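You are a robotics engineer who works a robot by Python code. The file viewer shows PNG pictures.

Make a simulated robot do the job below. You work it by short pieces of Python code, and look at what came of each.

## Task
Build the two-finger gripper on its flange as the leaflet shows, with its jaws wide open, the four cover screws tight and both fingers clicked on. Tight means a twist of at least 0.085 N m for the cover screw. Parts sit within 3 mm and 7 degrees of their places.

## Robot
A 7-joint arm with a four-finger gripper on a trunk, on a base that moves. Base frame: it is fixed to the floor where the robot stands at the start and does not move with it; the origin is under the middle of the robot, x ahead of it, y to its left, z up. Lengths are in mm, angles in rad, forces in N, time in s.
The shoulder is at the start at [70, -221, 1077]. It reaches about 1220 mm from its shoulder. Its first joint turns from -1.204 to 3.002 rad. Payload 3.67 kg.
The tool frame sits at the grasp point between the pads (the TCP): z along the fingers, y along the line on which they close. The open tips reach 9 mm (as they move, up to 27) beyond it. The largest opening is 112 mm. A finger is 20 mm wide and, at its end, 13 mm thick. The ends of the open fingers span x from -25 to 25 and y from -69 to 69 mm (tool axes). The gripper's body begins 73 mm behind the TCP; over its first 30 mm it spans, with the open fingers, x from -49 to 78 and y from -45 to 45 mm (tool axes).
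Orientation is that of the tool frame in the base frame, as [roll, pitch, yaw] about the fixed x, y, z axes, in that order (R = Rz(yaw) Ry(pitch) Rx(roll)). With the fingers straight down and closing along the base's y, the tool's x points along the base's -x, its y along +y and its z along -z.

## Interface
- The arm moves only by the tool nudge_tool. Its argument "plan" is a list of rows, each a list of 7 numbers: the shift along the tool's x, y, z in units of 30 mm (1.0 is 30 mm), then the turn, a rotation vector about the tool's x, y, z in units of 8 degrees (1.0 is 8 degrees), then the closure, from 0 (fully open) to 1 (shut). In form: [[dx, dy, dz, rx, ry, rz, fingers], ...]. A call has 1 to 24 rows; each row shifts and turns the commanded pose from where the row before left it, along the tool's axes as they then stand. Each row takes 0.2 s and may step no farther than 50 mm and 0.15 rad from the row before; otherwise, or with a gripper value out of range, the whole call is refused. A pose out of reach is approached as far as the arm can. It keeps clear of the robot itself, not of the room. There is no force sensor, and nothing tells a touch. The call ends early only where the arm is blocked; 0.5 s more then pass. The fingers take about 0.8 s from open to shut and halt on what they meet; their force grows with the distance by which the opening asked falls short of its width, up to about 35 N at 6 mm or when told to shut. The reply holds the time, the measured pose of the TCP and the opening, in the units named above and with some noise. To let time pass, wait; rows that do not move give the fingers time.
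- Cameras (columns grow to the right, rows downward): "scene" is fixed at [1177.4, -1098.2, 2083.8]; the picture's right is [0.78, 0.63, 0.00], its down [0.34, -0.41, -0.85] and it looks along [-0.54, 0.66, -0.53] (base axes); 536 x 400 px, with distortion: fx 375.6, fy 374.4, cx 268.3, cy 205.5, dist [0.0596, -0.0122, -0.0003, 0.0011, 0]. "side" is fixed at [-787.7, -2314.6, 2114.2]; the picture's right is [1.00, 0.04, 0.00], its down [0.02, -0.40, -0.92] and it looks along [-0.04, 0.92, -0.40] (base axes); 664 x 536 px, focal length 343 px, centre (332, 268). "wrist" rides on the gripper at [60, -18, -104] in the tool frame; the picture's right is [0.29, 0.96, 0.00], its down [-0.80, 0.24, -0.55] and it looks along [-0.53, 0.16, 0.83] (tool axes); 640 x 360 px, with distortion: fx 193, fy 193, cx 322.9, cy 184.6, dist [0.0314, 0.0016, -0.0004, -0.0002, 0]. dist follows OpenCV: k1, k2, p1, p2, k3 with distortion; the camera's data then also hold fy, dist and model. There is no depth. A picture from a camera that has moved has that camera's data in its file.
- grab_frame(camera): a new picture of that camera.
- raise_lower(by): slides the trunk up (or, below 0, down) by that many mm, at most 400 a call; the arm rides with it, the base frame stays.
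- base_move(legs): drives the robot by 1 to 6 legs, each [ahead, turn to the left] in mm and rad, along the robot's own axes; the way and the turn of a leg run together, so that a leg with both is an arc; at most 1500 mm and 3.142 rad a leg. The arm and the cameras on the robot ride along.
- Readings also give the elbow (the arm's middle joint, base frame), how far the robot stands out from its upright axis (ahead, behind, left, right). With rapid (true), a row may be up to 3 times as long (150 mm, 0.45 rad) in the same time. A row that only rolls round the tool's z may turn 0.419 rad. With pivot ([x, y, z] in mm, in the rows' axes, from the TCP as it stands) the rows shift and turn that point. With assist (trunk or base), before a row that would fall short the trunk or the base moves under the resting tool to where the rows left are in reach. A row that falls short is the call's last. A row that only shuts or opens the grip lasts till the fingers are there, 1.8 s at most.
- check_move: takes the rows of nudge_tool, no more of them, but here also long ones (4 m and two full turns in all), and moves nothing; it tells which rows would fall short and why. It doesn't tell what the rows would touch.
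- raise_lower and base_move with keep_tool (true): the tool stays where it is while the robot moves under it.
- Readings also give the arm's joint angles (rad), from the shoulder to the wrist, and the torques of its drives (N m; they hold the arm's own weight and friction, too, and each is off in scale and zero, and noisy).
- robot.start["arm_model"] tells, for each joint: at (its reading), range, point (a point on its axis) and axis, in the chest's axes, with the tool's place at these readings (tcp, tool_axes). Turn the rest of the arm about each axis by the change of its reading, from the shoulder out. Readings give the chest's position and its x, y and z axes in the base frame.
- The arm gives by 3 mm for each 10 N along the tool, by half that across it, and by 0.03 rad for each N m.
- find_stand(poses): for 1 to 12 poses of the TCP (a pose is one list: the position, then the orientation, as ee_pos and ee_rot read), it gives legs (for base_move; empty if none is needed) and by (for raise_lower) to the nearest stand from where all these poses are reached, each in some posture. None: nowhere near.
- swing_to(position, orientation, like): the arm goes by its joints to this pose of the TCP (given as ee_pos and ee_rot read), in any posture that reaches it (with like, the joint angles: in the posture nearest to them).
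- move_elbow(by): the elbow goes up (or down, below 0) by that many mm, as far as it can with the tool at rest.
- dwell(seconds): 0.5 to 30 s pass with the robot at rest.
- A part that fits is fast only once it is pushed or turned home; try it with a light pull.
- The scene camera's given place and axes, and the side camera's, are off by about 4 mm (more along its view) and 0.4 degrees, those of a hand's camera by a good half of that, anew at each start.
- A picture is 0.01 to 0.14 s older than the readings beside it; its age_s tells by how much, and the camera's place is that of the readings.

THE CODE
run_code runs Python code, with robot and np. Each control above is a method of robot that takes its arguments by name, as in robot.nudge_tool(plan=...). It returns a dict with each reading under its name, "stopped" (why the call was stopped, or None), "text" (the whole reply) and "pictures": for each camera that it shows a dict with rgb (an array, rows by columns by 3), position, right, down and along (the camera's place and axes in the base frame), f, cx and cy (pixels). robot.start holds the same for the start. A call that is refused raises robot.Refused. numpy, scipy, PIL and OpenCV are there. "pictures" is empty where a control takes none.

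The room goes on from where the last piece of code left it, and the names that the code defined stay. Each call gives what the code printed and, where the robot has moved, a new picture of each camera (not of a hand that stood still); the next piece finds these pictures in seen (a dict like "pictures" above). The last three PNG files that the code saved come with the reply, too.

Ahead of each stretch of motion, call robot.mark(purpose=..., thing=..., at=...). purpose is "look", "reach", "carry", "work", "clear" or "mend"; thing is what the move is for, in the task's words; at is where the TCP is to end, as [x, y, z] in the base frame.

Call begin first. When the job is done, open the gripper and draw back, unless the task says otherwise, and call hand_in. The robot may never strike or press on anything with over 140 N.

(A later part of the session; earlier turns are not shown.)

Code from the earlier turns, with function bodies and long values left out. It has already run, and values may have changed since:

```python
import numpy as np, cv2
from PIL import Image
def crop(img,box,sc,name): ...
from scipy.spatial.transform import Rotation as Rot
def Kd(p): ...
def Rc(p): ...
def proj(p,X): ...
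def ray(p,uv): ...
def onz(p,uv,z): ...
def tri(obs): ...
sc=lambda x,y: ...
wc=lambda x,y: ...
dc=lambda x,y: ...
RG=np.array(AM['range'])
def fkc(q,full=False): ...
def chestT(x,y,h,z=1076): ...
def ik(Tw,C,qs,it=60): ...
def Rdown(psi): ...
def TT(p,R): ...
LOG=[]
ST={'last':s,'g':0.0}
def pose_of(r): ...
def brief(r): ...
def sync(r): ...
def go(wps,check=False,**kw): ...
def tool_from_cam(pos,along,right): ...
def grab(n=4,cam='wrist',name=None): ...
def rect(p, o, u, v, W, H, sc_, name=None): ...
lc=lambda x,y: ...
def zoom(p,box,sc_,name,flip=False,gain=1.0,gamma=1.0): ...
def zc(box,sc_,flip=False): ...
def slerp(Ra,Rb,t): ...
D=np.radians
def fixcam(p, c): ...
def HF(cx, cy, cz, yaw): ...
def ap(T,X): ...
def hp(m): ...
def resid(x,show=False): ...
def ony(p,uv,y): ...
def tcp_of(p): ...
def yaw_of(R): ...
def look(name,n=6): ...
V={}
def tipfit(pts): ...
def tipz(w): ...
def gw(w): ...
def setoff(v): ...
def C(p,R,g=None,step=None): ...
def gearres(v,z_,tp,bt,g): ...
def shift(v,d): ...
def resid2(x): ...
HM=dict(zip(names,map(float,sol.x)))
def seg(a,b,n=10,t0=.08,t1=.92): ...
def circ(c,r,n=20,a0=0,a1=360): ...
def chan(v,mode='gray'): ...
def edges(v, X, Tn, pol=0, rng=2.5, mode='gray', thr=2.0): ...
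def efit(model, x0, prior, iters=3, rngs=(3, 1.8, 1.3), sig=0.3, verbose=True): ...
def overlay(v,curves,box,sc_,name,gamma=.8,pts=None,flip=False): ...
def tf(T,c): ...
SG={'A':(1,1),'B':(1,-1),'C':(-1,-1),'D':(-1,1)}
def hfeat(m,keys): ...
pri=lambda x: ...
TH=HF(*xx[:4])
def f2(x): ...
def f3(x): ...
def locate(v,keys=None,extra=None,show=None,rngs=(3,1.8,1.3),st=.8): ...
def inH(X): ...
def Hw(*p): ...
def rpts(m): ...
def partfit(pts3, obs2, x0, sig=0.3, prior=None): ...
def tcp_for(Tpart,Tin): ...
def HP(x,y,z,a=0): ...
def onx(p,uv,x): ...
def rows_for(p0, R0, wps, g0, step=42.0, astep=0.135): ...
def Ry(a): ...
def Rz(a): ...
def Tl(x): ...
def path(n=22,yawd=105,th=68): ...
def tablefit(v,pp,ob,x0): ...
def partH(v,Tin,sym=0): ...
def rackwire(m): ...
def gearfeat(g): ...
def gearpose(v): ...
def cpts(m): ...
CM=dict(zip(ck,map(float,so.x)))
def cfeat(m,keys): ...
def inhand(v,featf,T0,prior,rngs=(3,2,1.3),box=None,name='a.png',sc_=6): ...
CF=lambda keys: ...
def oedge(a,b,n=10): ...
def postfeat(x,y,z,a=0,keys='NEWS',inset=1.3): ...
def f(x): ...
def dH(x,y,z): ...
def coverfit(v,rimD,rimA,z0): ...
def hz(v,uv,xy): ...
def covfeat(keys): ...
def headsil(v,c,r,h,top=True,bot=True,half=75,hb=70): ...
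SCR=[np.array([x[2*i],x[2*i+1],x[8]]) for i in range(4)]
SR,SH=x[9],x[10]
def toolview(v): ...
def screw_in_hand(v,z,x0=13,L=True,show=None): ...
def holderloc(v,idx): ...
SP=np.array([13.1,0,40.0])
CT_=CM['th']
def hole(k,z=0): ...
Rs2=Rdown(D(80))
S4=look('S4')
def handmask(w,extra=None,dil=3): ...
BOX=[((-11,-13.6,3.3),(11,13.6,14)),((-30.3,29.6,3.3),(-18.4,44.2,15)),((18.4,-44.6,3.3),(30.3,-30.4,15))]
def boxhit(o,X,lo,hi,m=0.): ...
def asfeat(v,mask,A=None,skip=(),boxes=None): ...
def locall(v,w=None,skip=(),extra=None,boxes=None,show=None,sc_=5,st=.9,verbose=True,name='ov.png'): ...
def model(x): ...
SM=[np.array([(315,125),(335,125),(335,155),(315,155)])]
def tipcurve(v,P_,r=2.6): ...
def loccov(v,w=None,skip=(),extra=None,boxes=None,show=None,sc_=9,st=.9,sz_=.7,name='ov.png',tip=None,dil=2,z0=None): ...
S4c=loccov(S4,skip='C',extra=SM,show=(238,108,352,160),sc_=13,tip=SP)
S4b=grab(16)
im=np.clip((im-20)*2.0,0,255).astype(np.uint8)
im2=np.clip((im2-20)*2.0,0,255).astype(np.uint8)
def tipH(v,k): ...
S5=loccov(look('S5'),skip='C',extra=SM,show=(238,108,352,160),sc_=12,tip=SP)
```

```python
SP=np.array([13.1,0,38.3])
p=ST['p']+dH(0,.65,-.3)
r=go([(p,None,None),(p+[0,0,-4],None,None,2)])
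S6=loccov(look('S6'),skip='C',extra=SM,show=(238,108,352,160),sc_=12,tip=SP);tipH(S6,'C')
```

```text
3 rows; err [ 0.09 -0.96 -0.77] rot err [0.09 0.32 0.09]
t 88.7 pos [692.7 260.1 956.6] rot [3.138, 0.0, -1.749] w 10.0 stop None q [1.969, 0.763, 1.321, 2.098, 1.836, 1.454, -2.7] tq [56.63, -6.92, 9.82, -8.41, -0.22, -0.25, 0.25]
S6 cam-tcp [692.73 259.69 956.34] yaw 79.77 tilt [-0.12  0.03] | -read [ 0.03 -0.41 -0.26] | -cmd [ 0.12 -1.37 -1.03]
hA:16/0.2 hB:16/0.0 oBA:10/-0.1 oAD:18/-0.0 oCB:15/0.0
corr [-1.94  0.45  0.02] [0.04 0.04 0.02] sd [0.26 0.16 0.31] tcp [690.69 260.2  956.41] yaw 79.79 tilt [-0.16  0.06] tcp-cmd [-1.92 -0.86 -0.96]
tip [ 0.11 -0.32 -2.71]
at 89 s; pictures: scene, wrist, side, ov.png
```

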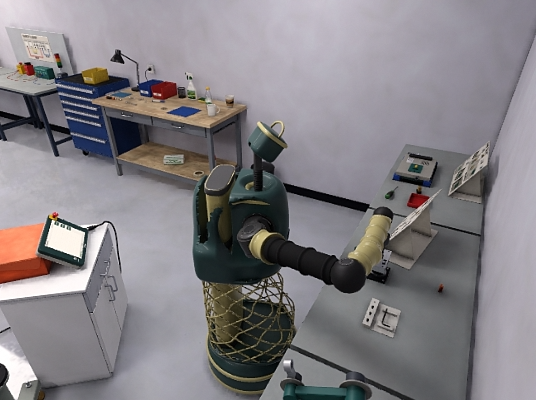

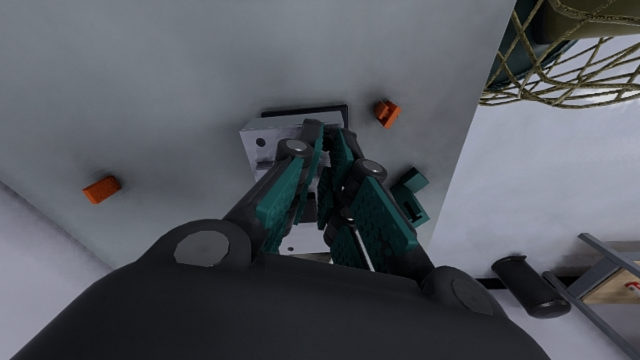

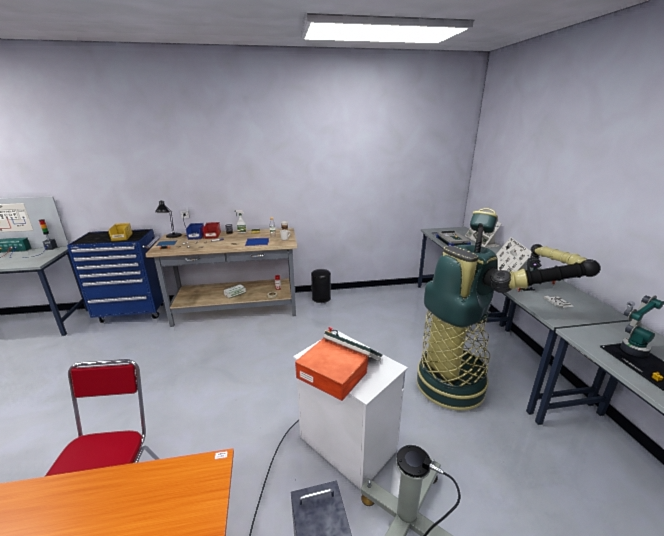

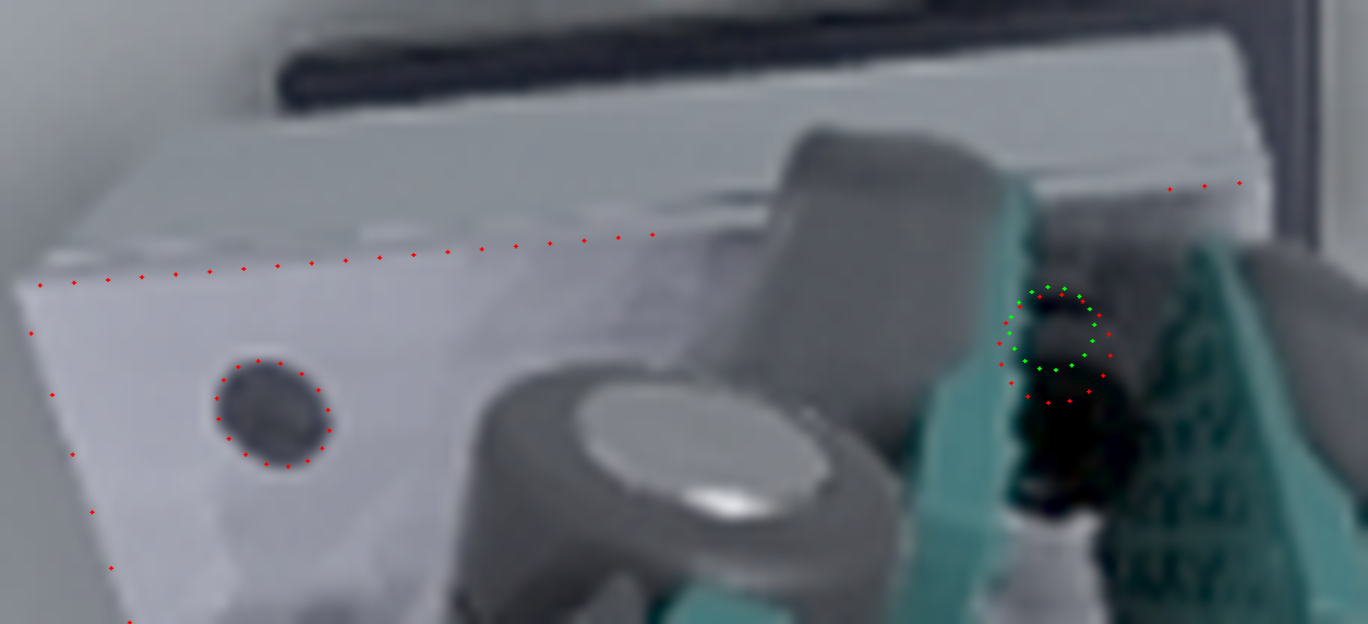

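```python
r=go([(ST['p']+dH(0,.1,-4.5),None,None,2.3)])
S7=loccov(look('S7'),skip='C',extra=SM,show=(238,108,352,160),sc_=12,tip=SP);tipH(S7,'C')
```

```text
2 rows; err [-0.89 -0.46 -0.27] rot err [0.   0.16 0.04]
t 89.5 pos [691.7 260.7 952.6] rot [3.141, -0.001, -1.75] w 10.0 stop None q [1.963, 0.761, 1.316, 2.101, 1.826, 1.449, -2.695] tq [57.41, -6.08, 9.46, -9.32, -0.43, 0.03, 0.27]
S7 cam-tcp [691.34 260.44 951.33] yaw 79.64 tilt [ 0.03 -0.06] | -read [-0.36 -0.26 -1.27] | -cmd [-1.25 -0.72 -1.54]
hA:14/0.2 hB:16/0.0 oBA:10/-0.0 oAD:11/-0.1 oCB:14/0.0
corr [-1.15  0.04 -0.11] [0.   0.02 0.07] sd [0.26 0.16 0.31] tcp [690.08 260.48 951.23] yaw 79.71 tilt [ 0.01 -0.06] tcp-cmd [-2.51 -0.68 -1.64]
tip [-0.36 -0.02 -7.88]
at 90 s; pictures: scene, wrist, side, ov.png
```

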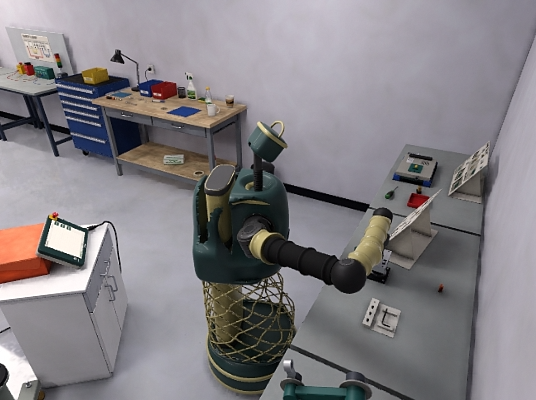

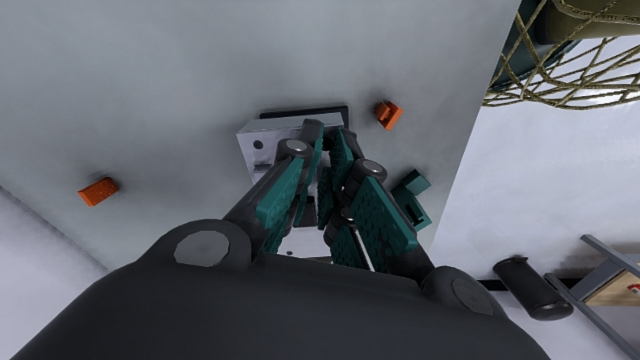

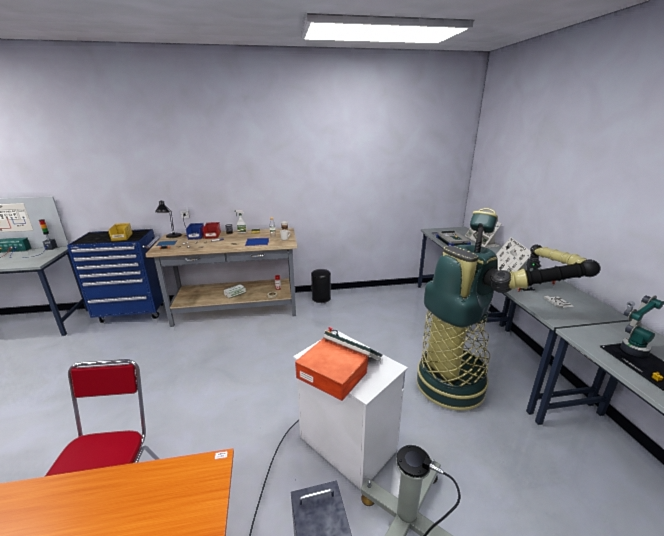

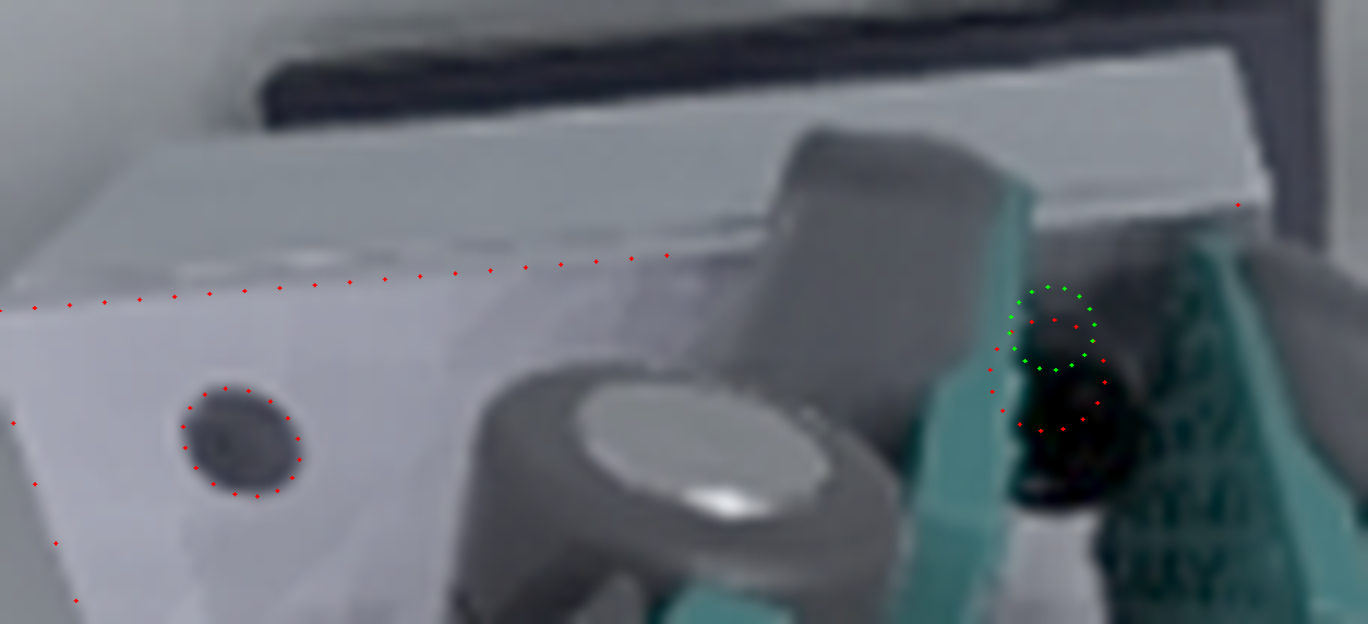

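```python
import inspect
print(SP,SR,SH,SM,HM,BOX,SCR)
v=look('S8')
zoom(v,(0,0,640,360),2,'a.png',gamma=.7)
zoom(v,(260,90,400,200),9,'b.png',gamma=.6)
s=grab(4,'scene');zoom(s,(0,0,536,400),2.4,'c.png')
```

```text
[13.1  0.  38.3] 4.807690500450921 5.946266819562756 [array([[315, 125],
       [335, 125],
       [335, 155],
       [315, 155]])] {'cx': 699.4066934251109, 'cy': 311.9243427586795, 'cz': 917.4823273495712, 'yaw': 0.19992871650198332, 'hx': 23.856684581494388, 'hy': 60.60256132798119, 'ox': 36.7, 'oy': 69.5, 'px': 31.372140233678707, 'py': 51.84292355830202, 'pd': 12.747176415009008, 'bx': 11.05516786210638, 'by': 22.950101544225998, 'bz': 6.527117147403418, 'sz': 0.3099825520863532, 'sw': 3.0, 'hr': 3.201013129907316, 'sx': 37.74872665082195, 'sd': 87.1041282281363, 'sr': 4.369672331895675, 'sy': 47.8596581872437} [((-11, -13.6, 3.3), (11, 13.6, 14)), ((-30.3, 29.6, 3.3), (-18.4, 44.2, 15)), ((18.4, -44.6, 3.3), (30.3, -30.4, 15))] [array([780.44, 114.11, 848.44]), array([788.35,  74.88, 848.44]), array([796.35,  35.62, 848.44]), array([804.33,  -3.69, 848.44])]
S8 cam-tcp [691.34 260.44 951.33] yaw 79.64 tilt [ 0.03 -0.06] | -read [-0.36 -0.26 -1.27] | -cmd [-1.25 -0.72 -1.54]
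at 90 s; pictures: a.png, b.png, c.png
```

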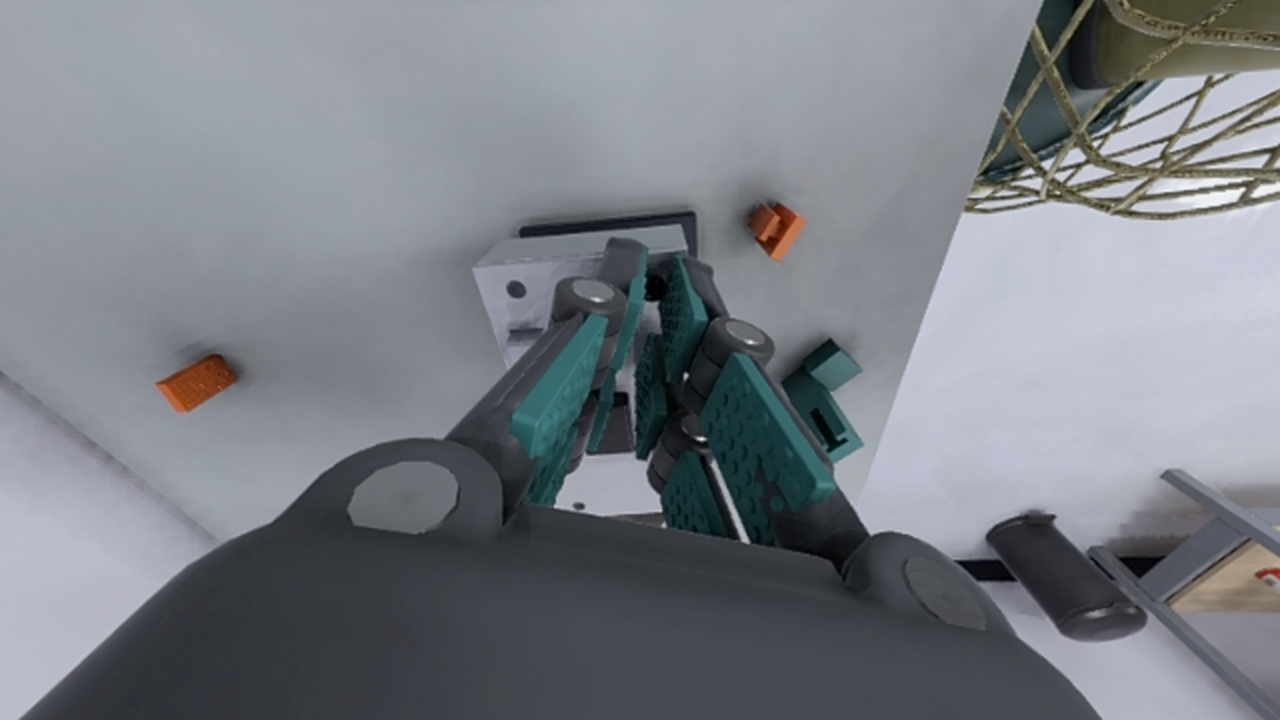

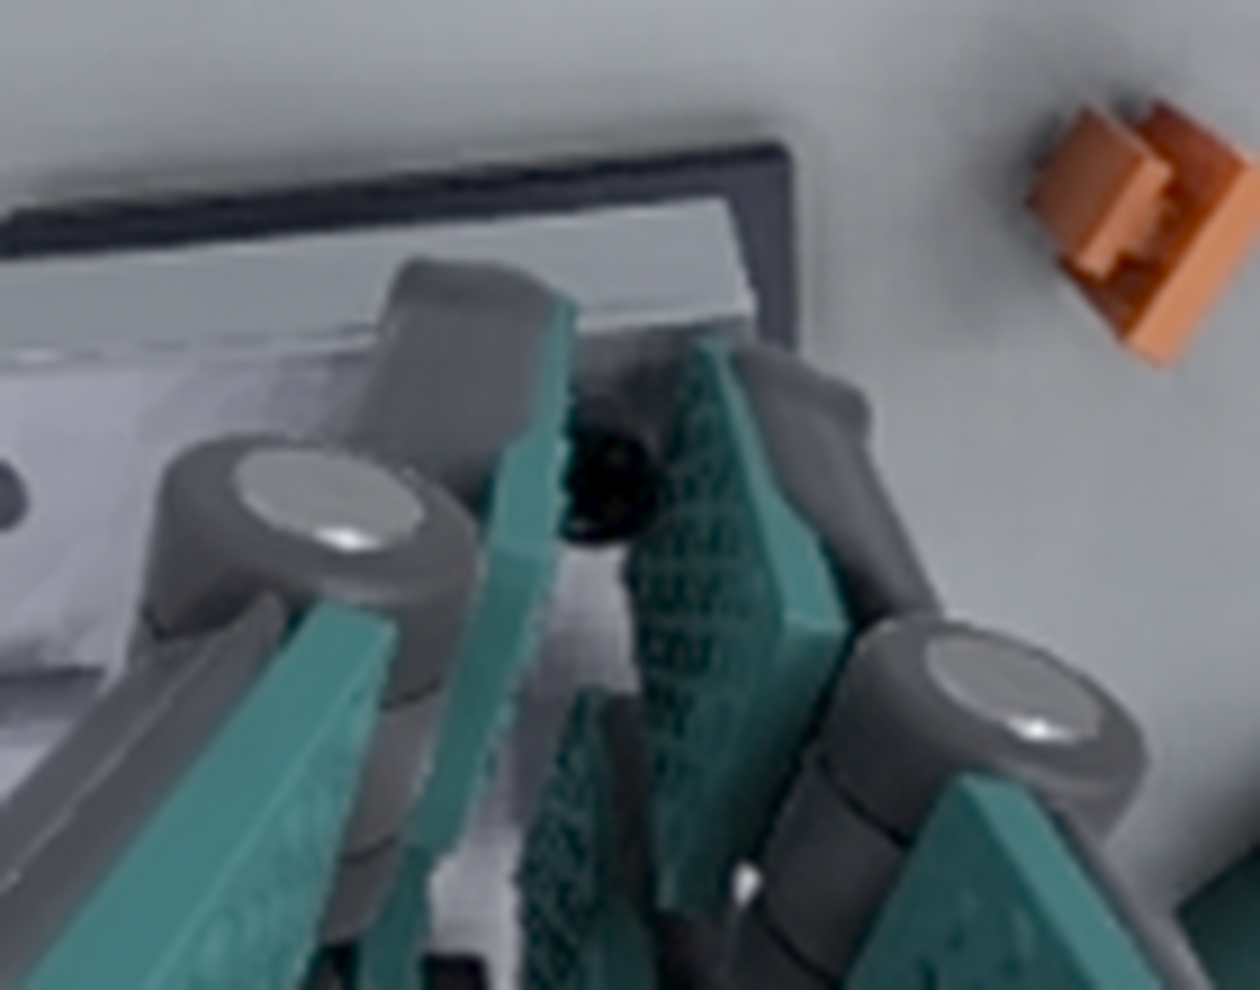

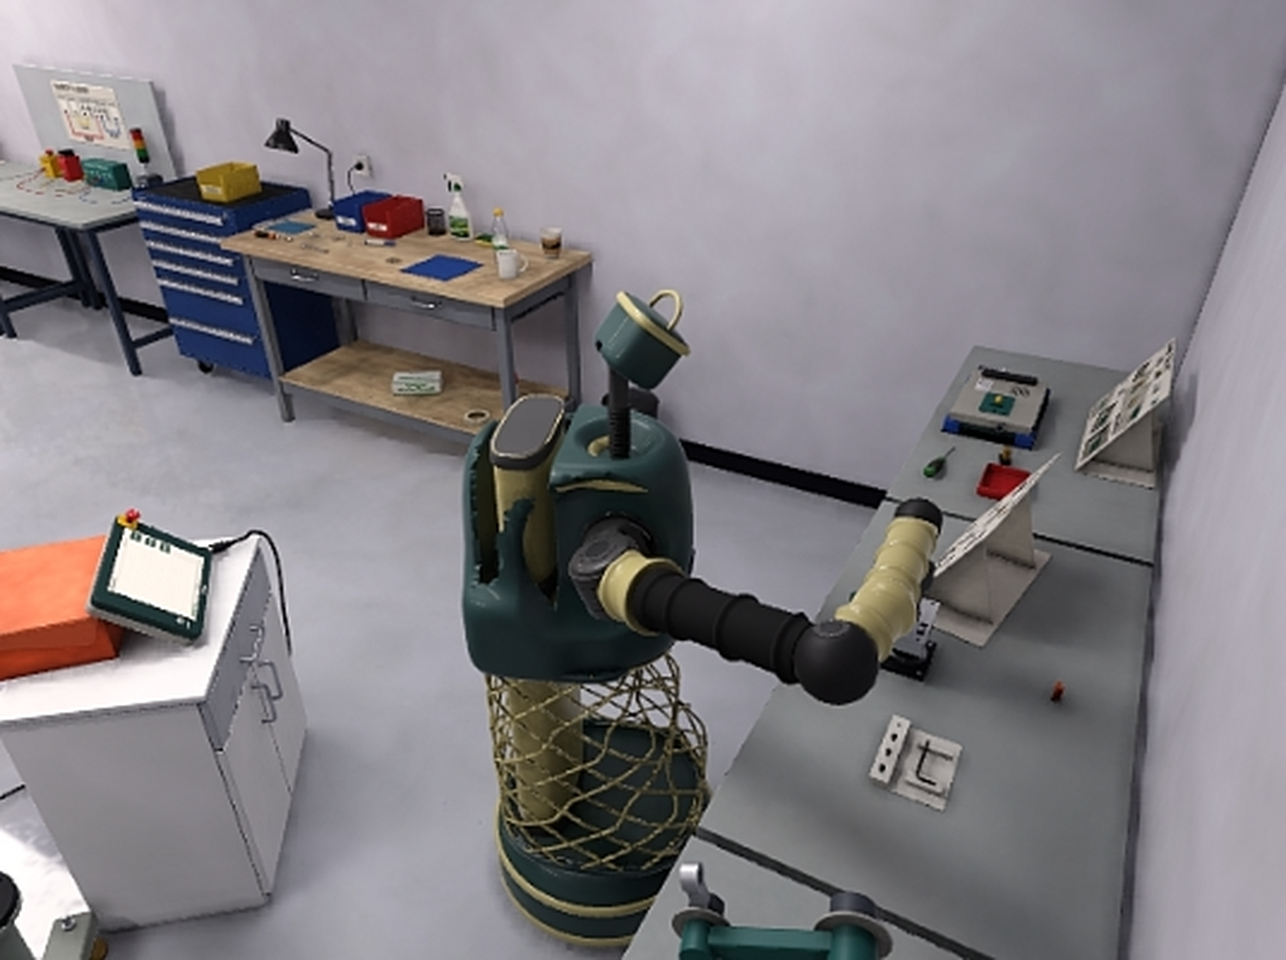

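```python
r=robot.grab_frame(camera='wrist');print([k for k in r if k!='pictures']);print(r['text'])
TQ=np.array([x['joint torques'] for x in LOG if 'joint torques' in x]);Q=np.array([x['joint angles'] for x in LOG if 'joint angles' in x])
for t,q,x in list(zip(TQ,Q,LOG))[-22:]:print(x['time_s'],t,q[6],x['gripper_width'])
```

```text
['stopped', 'text', 'taken']
taken
58.4 [ 76.3   -5.61   9.39 -11.55  -0.26  -0.32   0.26] -0.609 14.2
62.2 [ 60.86  -6.69  10.87 -10.41  -0.06  -0.24   0.11] -1.632 14.2
62.8 [61.49 -6.95 10.21 -9.34 -0.12 -0.42  0.1 ] -1.635 14.2
63.7 [61.1  -7.13 10.96 -9.85  0.07 -0.31  0.04] -1.63 14.2
64.5 [60.37 -7.39 10.14 -9.32  0.02 -0.25  0.16] -1.616 14.2
66.0 [ 59.78  -8.02  10.11 -10.47  -0.17  -0.29   0.2 ] -1.513 40.4
68.6 [67.75 -7.61 10.36 -7.8  -0.09 -0.41  0.13] -2.461 40.4
70.1 [68.62 -6.6  10.82 -8.19 -0.04 -0.25  0.25] -2.452 22.0
70.8 [69.91 -8.03 11.18 -7.56  0.01 -0.16  0.11] -2.456 22.0
74.8 [ 57.87  -6.72  10.14 -11.49  -0.13  -0.28   0.09] -0.007 22.0
75.6 [ 59.22  -7.13  10.23 -11.64  -0.04  -0.32   0.19] 0.007 22.0
76.6 [ 61.39  -5.65  10.08 -12.4   -0.04  -0.34   0.36] 0.016 22.0
77.2 [ 59.97  -6.79   9.76 -10.96   0.11  -0.25   0.18] 0.014 22.0
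77.5 [ 58.59  -6.3    8.72 -11.48  -0.34  -0.48   0.2 ] 0.012 22.0
78.8 [ 58.25  -7.65   9.44 -13.46  -0.08  -0.29   0.2 ] -0.009 31.7
82.0 [ 50.96 -11.26  10.57  -5.65  -0.13  -0.24   0.14] -1.796 21.6
83.4 [ 50.41 -10.33   9.61  -5.19  -0.02  -0.15   0.2 ] -1.792 10.0
84.4 [ 50.64 -10.52  10.62  -6.24  -0.13  -0.28   0.17] -1.798 10.0
87.0 [56.17 -7.09 10.14 -9.1   0.02 -0.18  0.16] -2.71 10.0
87.9 [56.6  -7.03  9.64 -9.42 -0.13 -0.36 -0.01] -2.702 10.0
88.7 [56.63 -6.92  9.82 -8.41 -0.22 -0.25  0.25] -2.7 10.0
89.5 [57.41 -6.08  9.46 -9.32 -0.43  0.03  0.27] -2.695 10.0
at 90 s; pictures: none, as the robot has not moved
```

```python
c=loccov(V['S8'],skip='C',extra=SM);tipH(c,'C')
robot.mark(purpose='work',thing='cover screw',at=[float(x) for x in np.round(c['tcp']-[0,0,1.6],1)])
r=go([(ST['p']-[0,0,1.6],None,None)])
v=look('S9');c=loccov(v,skip='C',extra=SM,show=(230,90,400,200),sc_=7);tipH(c,'C')
screw_in_hand(v,20.1,13.1,L=False,show='b.png')
```

```text
hA:14/0.2 hB:16/0.0 oBA:10/-0.1 oAD:11/-0.1 oCB:14/0.0
corr [-1.16  0.03 -0.1 ] [0.   0.02 0.07] sd [0.26 0.16 0.31] tcp [690.08 260.48 951.23] yaw 79.71 tilt [ 0.01 -0.06] tcp-cmd [-2.52 -0.68 -1.64]
tip [-0.36 -0.03 -7.88]
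1 rows; err [-0.89 -0.36  1.23] rot err [-0.06  0.1  -0.02]
t 89.8 pos [691.7 260.8 952.5] rot [-3.141, -0.002, -1.751] w 10.0 stop None q [1.963, 0.757, 1.314, 2.1, 1.826, 1.45, -2.695] tq [54.05, -7.25, 8.34, -8.03, 0.02, -0.6, 0.15]
S9 cam-tcp [691.81 260.59 951.61] yaw 79.68 tilt [ 0.15 -0.25] | -read [ 0.11 -0.21 -0.89] | -cmd [-0.78 -0.57  0.34]
hA:14/0.3 hB:16/0.0 oBA:10/-0.1 oAD:10/-0.1 oCB:15/0.0
corr [-1.69 -0.16 -0.33] [-0.    0.04  0.05] sd [0.26 0.16 0.31] tcp [689.99 260.43 951.28] yaw 79.73 tilt [ 0.11 -0.25] tcp-cmd [-2.6  -0.73  0.01]
tip [-0.41 -0.2  -7.79]
per feature mean px [(0.11, 8)]
screw in tool [13.52  0.02 42.1 ] [ 0.09  0.09 10.  ]
at 90 s; pictures: scene, wrist, side, ov.png, b.png
```

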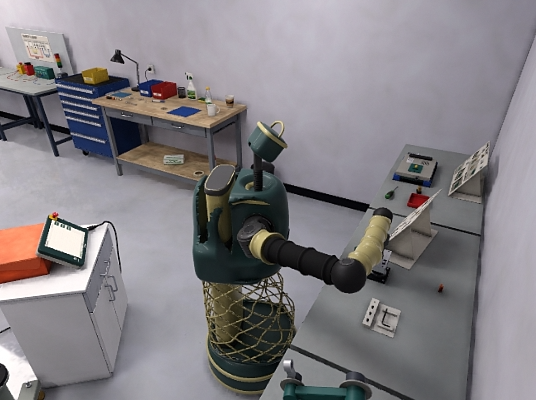

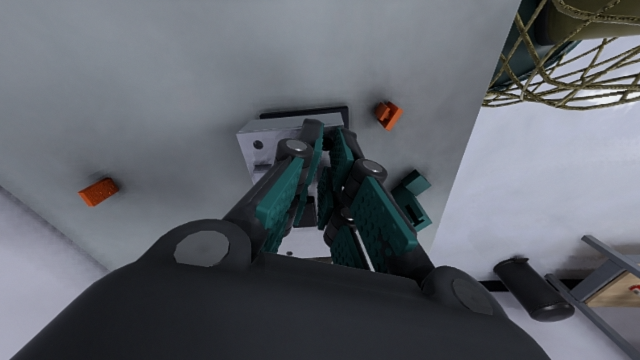

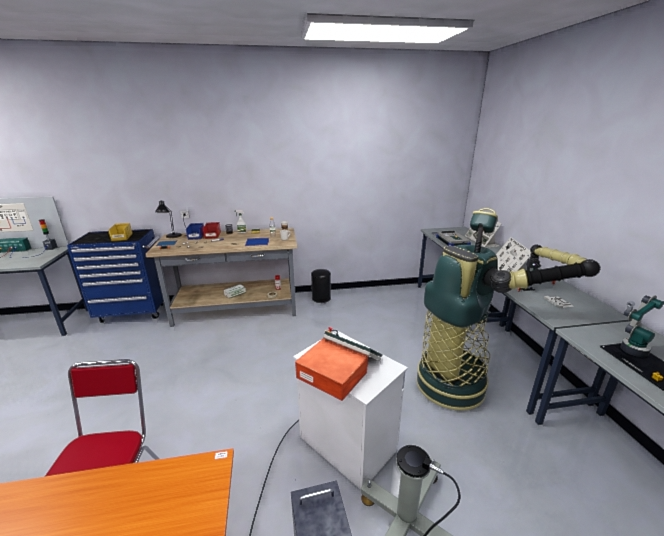

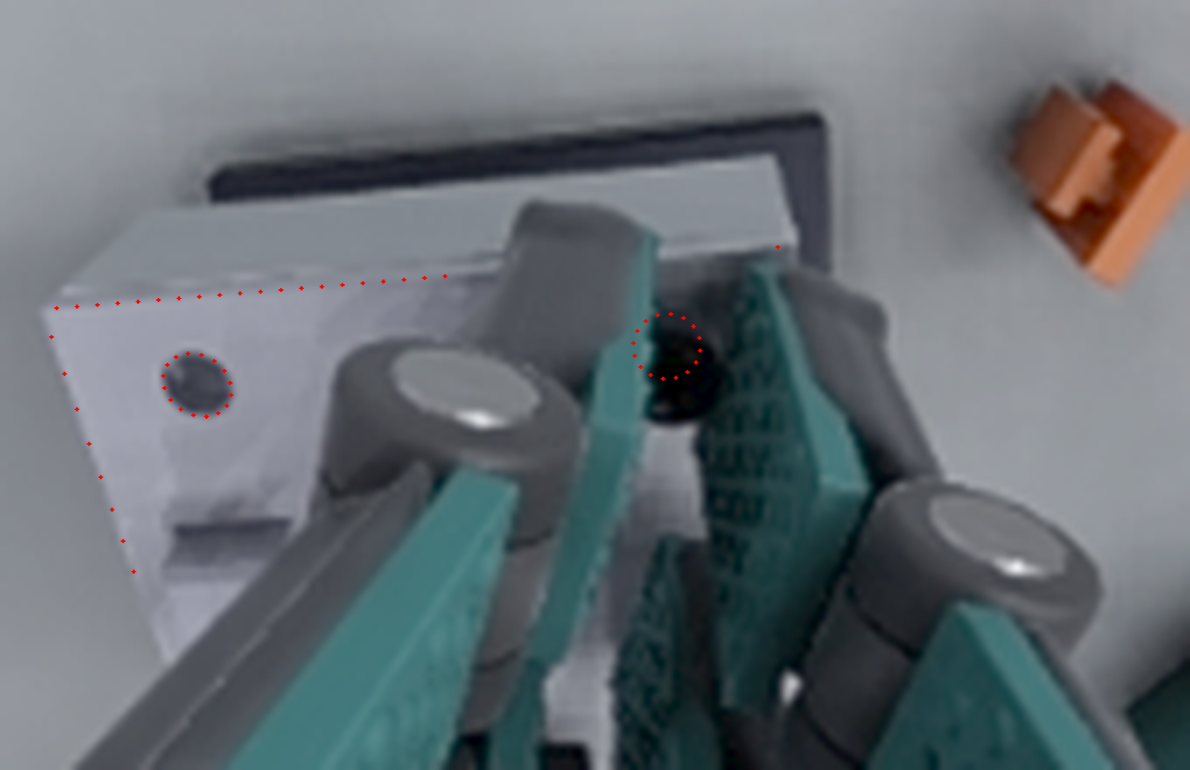

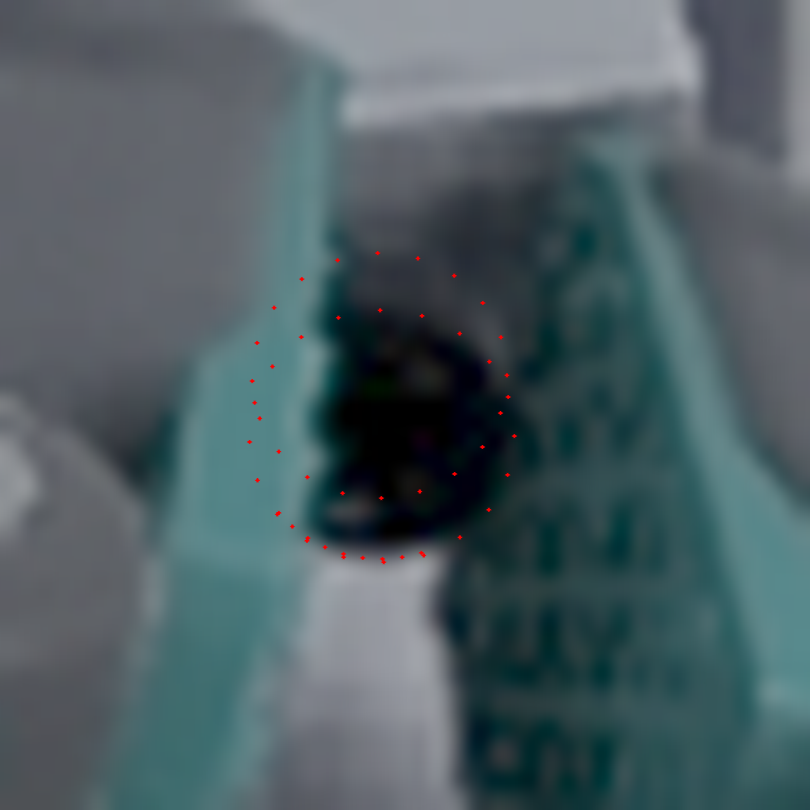

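```python
def send(rows,piv=None):
    # rows about a pivot; keeps the commanded pose in ST
    p,R=ST['p'].copy(),ST['R'].copy();pv=np.zeros(3) if piv is None else np.array(piv,float)
    for w in rows:
        P_=p+R@pv+R@(np.array(w[:3])*30);R=R@Rot.from_rotvec(np.array(w[3:6])*D(8)).as_matrix();p=P_-R@pv
    kw={} if piv is None else dict(pivot=[float(a) for a in piv])
    r=robot.nudge_tool(plan=[[float(a) for a in w] for w in rows],**kw);LOG.append(r);ST['last']=r
    if r['stopped']:print('STOPPED',r['text']);sync(r);ST['g']=rows[-1][6];return r
    ST['p'],ST['R'],ST['g']=p,R,rows[-1][6]
    pm,Rm=pose_of(r);print(len(rows),'rows; err',pm-p,'rot err',Rot.from_matrix(Rm@R.T).as_rotvec()*57.3);brief(r);return r
def rollrows(deg,g,per=20):
    n=int(np.ceil(abs(deg)/per-1e-6));return [[0,0,0,0,0,deg/n/8,g]]*n
def endat(deg,piv):
    p,R=ST['p'],ST['R'];pv=np.array(piv,float);R2=R@Rz(D(deg))[:3,:3];return [float(a) for a in np.round(p+R@pv-R2@pv-ST['dp'],1)]
PV=[13.3,0,0]
robot.mark(purpose='work',thing='cover screw',at=endat(170,PV))
r=send(rollrows(170,1.0,17),PV)
v=look('S10');c=loccov(v,skip='C',extra=SM,show=(200,60,460,260),sc_=5);tipH(c,'C')
screw_in_hand(v,20.1,13.1,L=False,show='b.png')
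```

```text
Traceback (most recent call last):
  File "code94", line 17, in <module>
    r=send(rollrows(170,1.0,17),PV)
  File "code94", line 7, in send
    r=robot.nudge_tool(plan=[[float(a) for a in w] for w in rows],**kw);LOG.append(r);ST['last']=r
Refused: row 1 steps farther than a row can; nothing moved
at 90 s; pictures: scene, wrist, side
```

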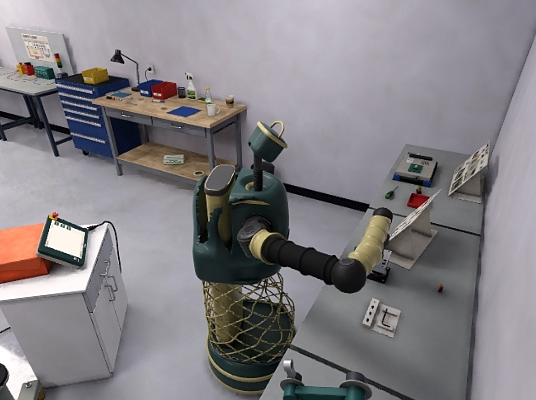

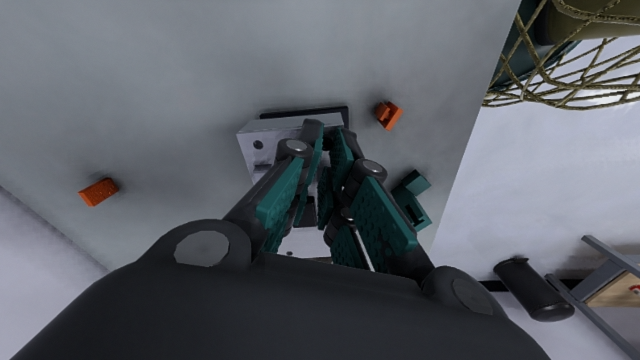

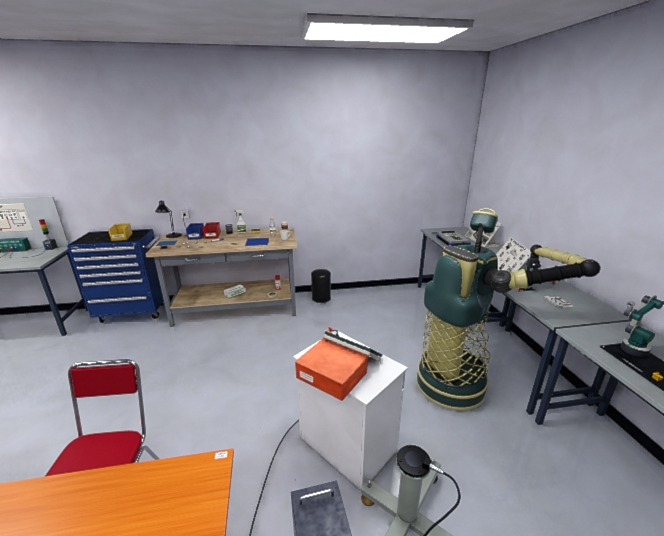

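```python
r=send(rollrows(170,1.0,8.5),PV)
v=look('S10');c=loccov(v,skip='C',extra=SM,show=(200,40,460,240),sc_=5);tipH(c,'C')
screw_in_hand(v,20.1,13.1,L=False,show='b.png')
```

```text
20 rows; err [-0.94 -1.58 -0.19] rot err [-0.18 -0.09 -0.03]
t 94.2 pos [689.2 233.2 951.1] rot [3.138, 0.004, 1.565] w 10.0 stop None q [2.183, 0.75, 1.061, 2.149, 1.909, 1.295, 0.222] tq [54.17, -8.77, 8.44, -12.83, -0.55, -0.92, 0.15]
S10 cam-tcp [688.16 234.06 950.6 ] yaw -90.46 tilt [ 0.08 -0.16] | -read [-1.04  0.86 -0.5 ] | -cmd [-1.98 -0.72 -0.69]
hB:16/0.0 oBA:13/-0.1 oDC:13/-0.2 oCB:14/0.1 sBn:8/0.3 sBi:8/0.2 sBo:8/0.1
corr [-0.38 -0.39 -0.51] [-0.1   0.    0.14] sd [0.2  0.22 0.15] tcp [687.92 233.54 950.19] yaw -90.33 tilt [ 0.08 -0.26] tcp-cmd [-2.23 -1.23 -1.1 ]
tip [-0.28 -1.14 -8.99]
per feature mean px [(0.03, 8)]
screw in tool [13.56  0.03 42.1 ] [ 0.09  0.09 10.  ]
at 94 s; pictures: scene, wrist, side, ov.png, b.png
```

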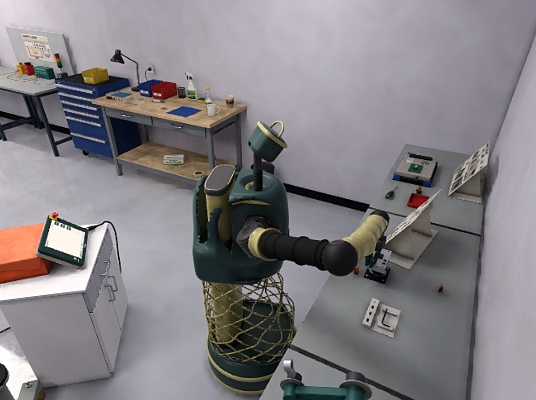

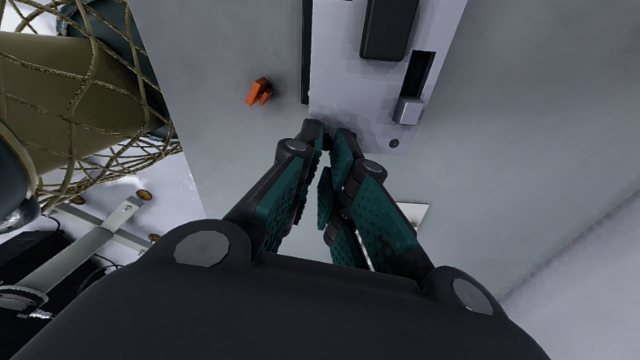

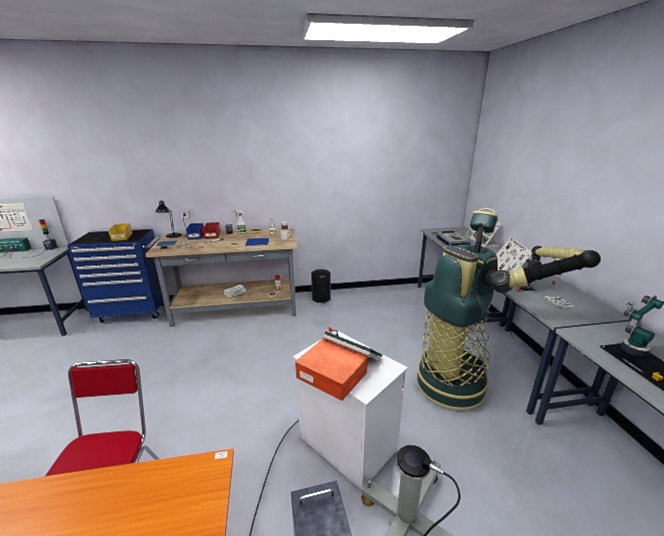

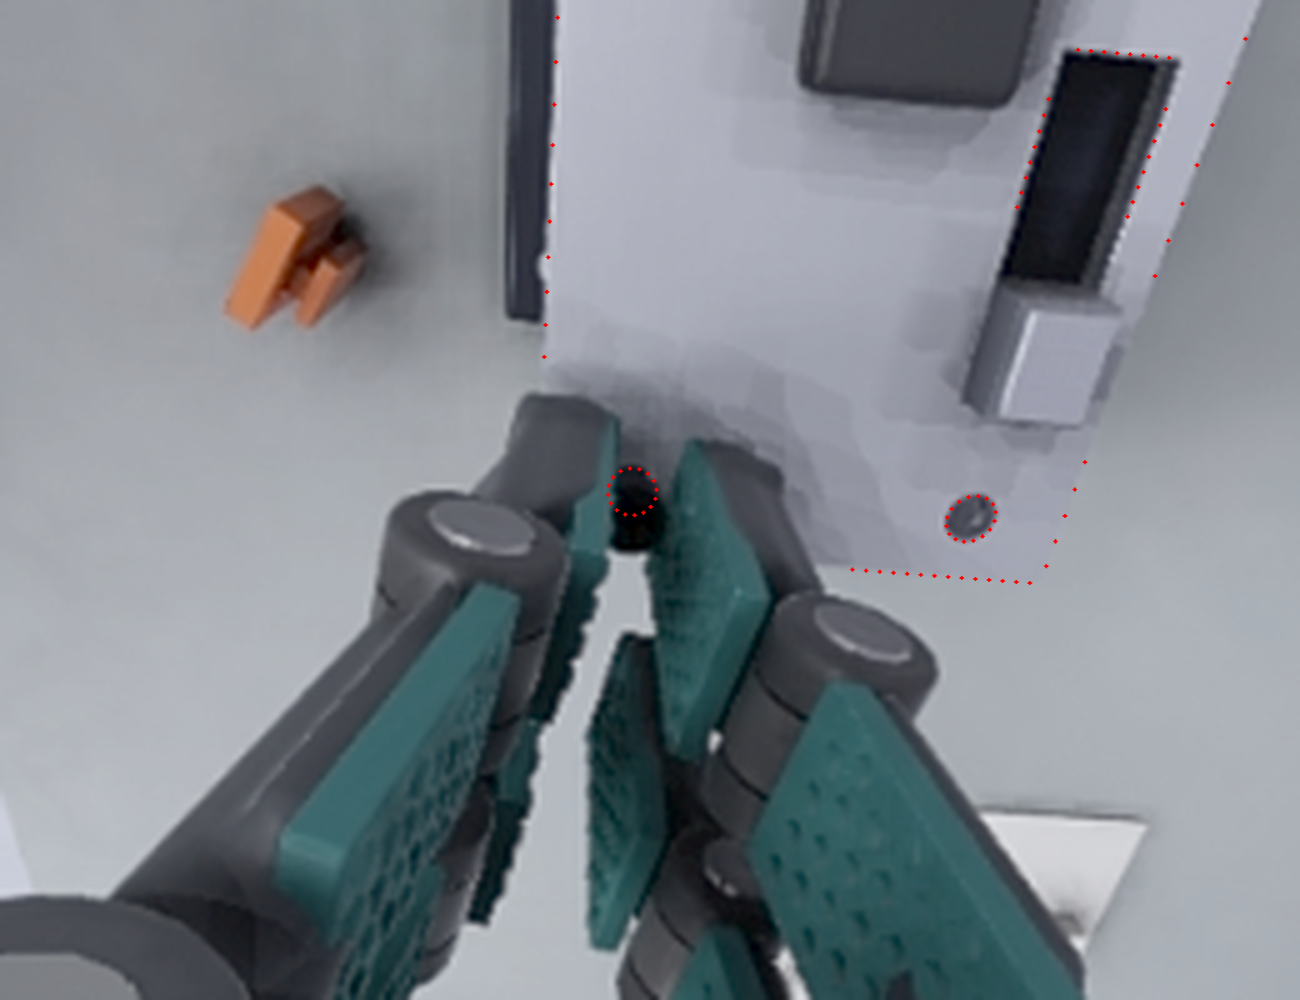

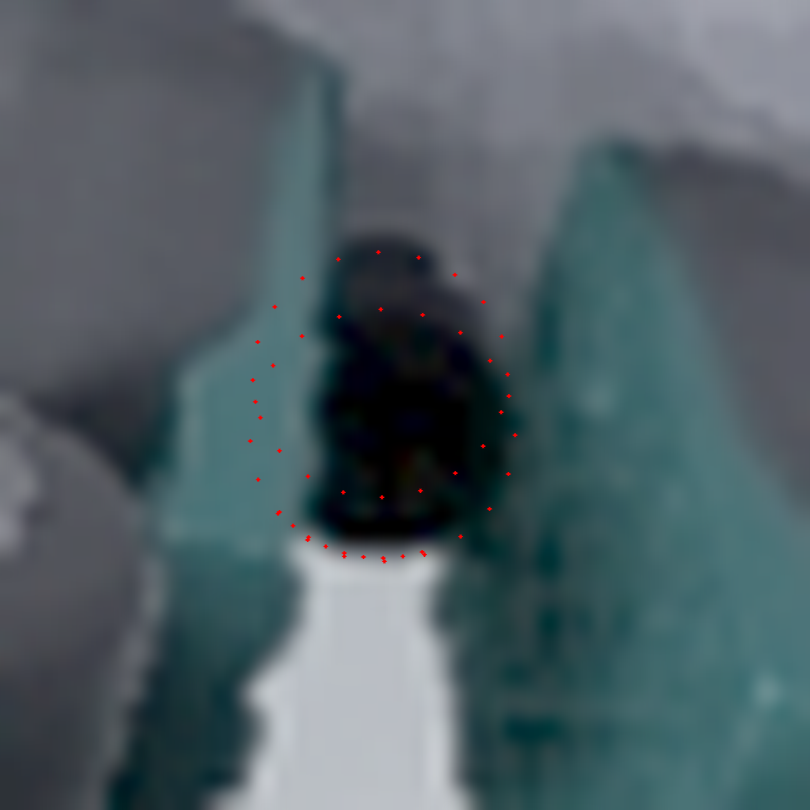

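```python
print(RG)
robot.mark(purpose='work',thing='cover screw',at=[float(x) for x in np.round(c['tcp']+[0,0,2],1)])
r=go([(ST['p']+[0,0,2.0],None,None)])
v=look('S11');c=loccov(v,skip='C',extra=SM);tipH(c,'C')
screw_in_hand(v,20.1,13.1,L=False,show='b.png')
```

```text
[[-1.15  2.97]
 [-0.4   2.57]
 [-2.57  2.57]
 [ 0.03  2.51]
 [-2.86  2.86]
 [-2.01  2.01]
 [-3.    3.  ]]
1 rows; err [-0.94 -1.48 -2.19] rot err [-0.35  0.03 -0.09]
t 94.6 pos [689.2 233.3 951.1] rot [3.14, 0.007, 1.564] w 10.0 stop None q [2.183, 0.75, 1.061, 2.149, 1.911, 1.297, 0.222] tq [58.75, -9.07, 10.11, -14.11, -0.39, -0.63, 0.19]
S11 cam-tcp [688.35 234.6  950.73] yaw -90.47 tilt [ 0.03 -0.31] | -read [-0.85  1.3  -0.37] | -cmd [-1.8  -0.18 -2.56]
hB:16/0.0 oBA:13/-0.1 oDC:13/-0.2 oCB:14/0.1 sBn:8/0.2 sBi:8/0.2 sBo:8/0.1
corr [-0.47 -0.83 -0.58] [-0.1   0.    0.08] sd [0.2  0.22 0.15] tcp [687.96 233.61 950.26] yaw -90.39 tilt [ 0.02 -0.41] tcp-cmd [-2.18 -1.17 -3.03]
tip [-0.27 -1.18 -8.96]
per feature mean px [(0.03, 8)]
screw in tool [13.53  0.03 42.1 ] [ 0.09  0.09 10.  ]
at 95 s; pictures: scene, wrist, side, b.png
```

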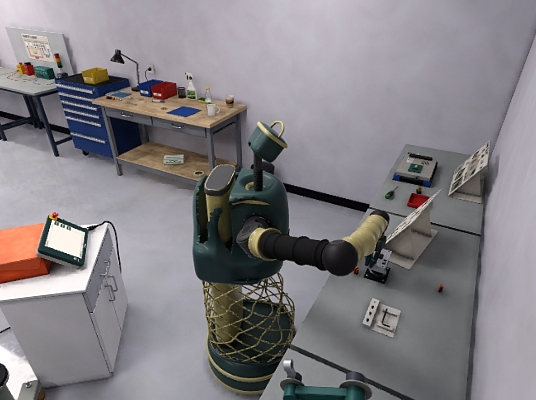

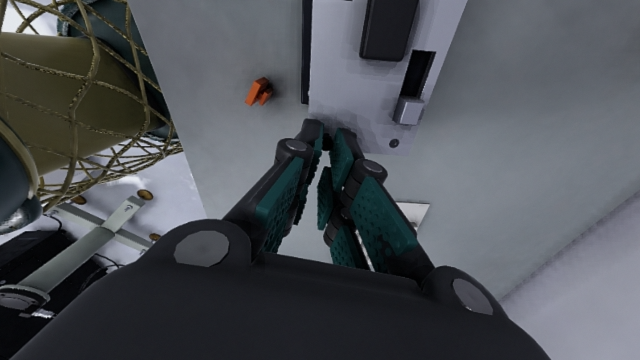

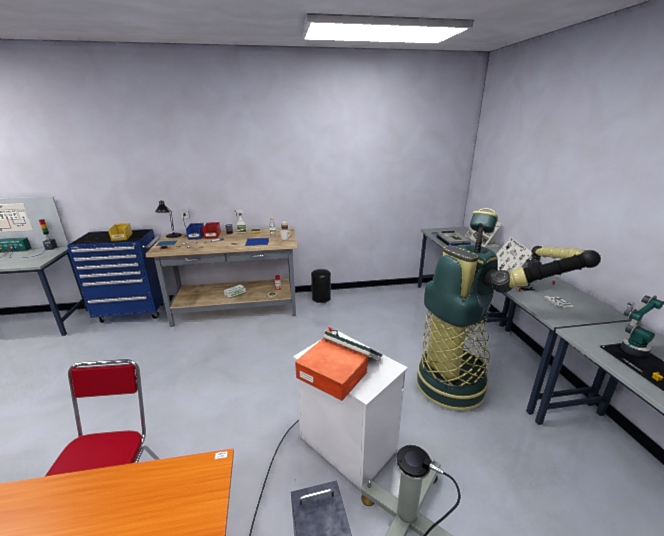

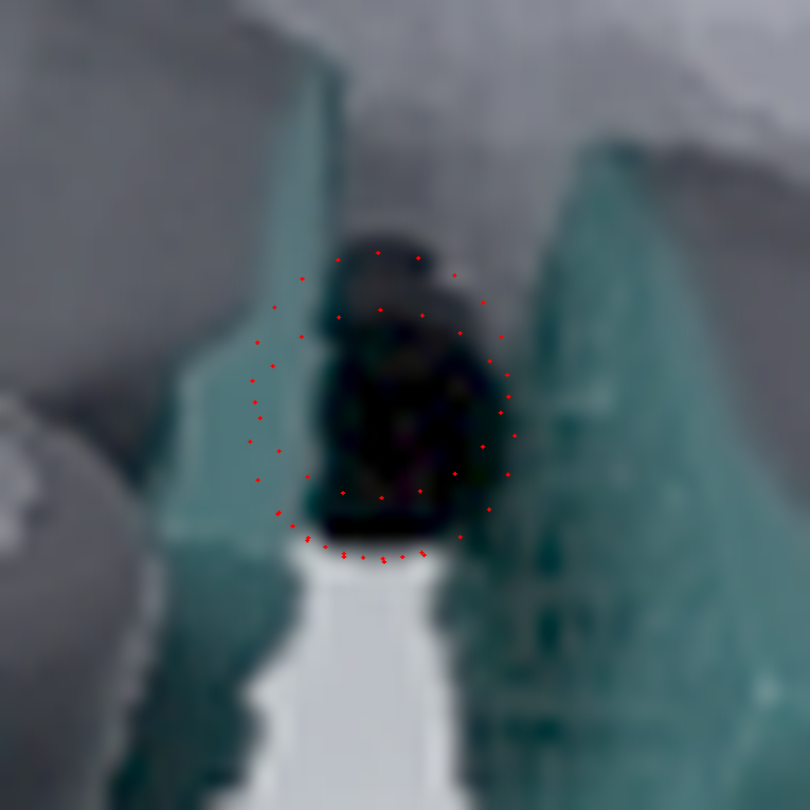

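```python
def go(wps,check=False,rapid=False,quiet=False,**kw):
    rows,p,R,g=rows_for(ST['p'],ST['R'],wps,ST['g'],**kw)
    if check:
        print(len(rows),robot.check_move(plan=rows[:24])['text']);return
    for i in range(0,len(rows),24):
        r=robot.nudge_tool(plan=rows[i:i+24],**({'rapid':True} if rapid else {}));LOG.append(r);ST['last']=r
        if r['stopped']:
            print('STOPPED',r['text']);sync(r);ST['g']=rows[min(i+23,len(rows)-1)][6];return r
    ST['p'],ST['R'],ST['g']=p,R,g
    pm,Rm=pose_of(r)
    print(len(rows),'rows; err',pm-p,'rot err',Rot.from_matrix(Rm@R.T).as_rotvec()*57.3);brief(r)
    return r
def around(ax,psi,xs,z):
    R=Rdown(D(psi));p=np.r_[ax[:2],0]-R@[xs,0,0];p[2]=z;return p,R
def arc(ax,ps,xs,zs,g,per=16):
    # ax, zs in commanded coordinates
    n=int(np.ceil(abs(ps[1]-ps[0])/per-1e-6));L=lambda a,t:a[0]+(a[1]-a[0])*t
    return [(*around(ax,L(ps,t),L(xs,t),L(zs,t)),g) for t in np.arange(1,n+1)/n]
def hold(g=None,n=1):return [(ST['p'],ST['R'],g)]*n
AXc=(ST['p']+ST['R']@[13.4,0,0])[:2];print(AXc,yaw_of(ST['R']),hole('C'))
GO=gw(15.5)
wp=hold(GO)+arc(AXc,(yaw_of(ST['R']),90),(13.4,11),(ST['p'][2],953.2),GO)
go(wp,check=True,astep=.3)
robot.mark(purpose='reach',thing='cover screw',at=[float(a) for a in np.round(wp[-1][0]-[2.4,.9,1.3],1)])
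r=go(wp,rapid=True,astep=.3)
v=look('S12');c=loccov(v,skip='C',extra=SM,show=(230,90,400,200),sc_=7)
print('hole in tool',c['R'].T@(hole('C')-c['tcp']))
zoom(v,(305,120,350,165),18,'b.png',gamma=.5)
```

```text
[690.21 248.18] -90.30292111758172 [688.09 247.64 920.82]
13 every row is in reach
13 rows; err [-0.11 -1.28 -2.5 ] rot err [ 0.17 -0.03  0.45]
t 97.9 pos [690.1 257.9 950.7] rot [-3.141, 0.003, -1.563] w 15.3 stop None q [1.958, 0.768, 1.328, 2.108, 1.824, 1.457, -2.876] tq [56.23, -7.03, 9.49, -8.88, -0.04, -0.33, 0.25]
S12 cam-tcp [690.25 258.59 951.12] yaw 90.38 tilt [ 0.08 -0.05] | -read [0.15 0.69 0.42] | -cmd [ 0.03 -0.59 -2.08]
hA:6/0.0 hB:16/-0.1 hD:5/0.2 oBA:11/-0.1 oAD:12/-0.0 oDC:2/0.0 oCB:13/-0.0 sDn:3/0.0 sDi:8/0.0
corr [-1.74 -0.98  0.06] [ 0.03  0.07 -0.03] sd [0.25 0.16 0.27] tcp [688.42 257.68 951.24] yaw 90.34 tilt [ 0.01 -0.02] tcp-cmd [-1.8  -1.5  -1.96]
hole in tool [10.02  0.39 30.42]
at 98 s; pictures: scene, wrist, side, ov.png, b.png
```

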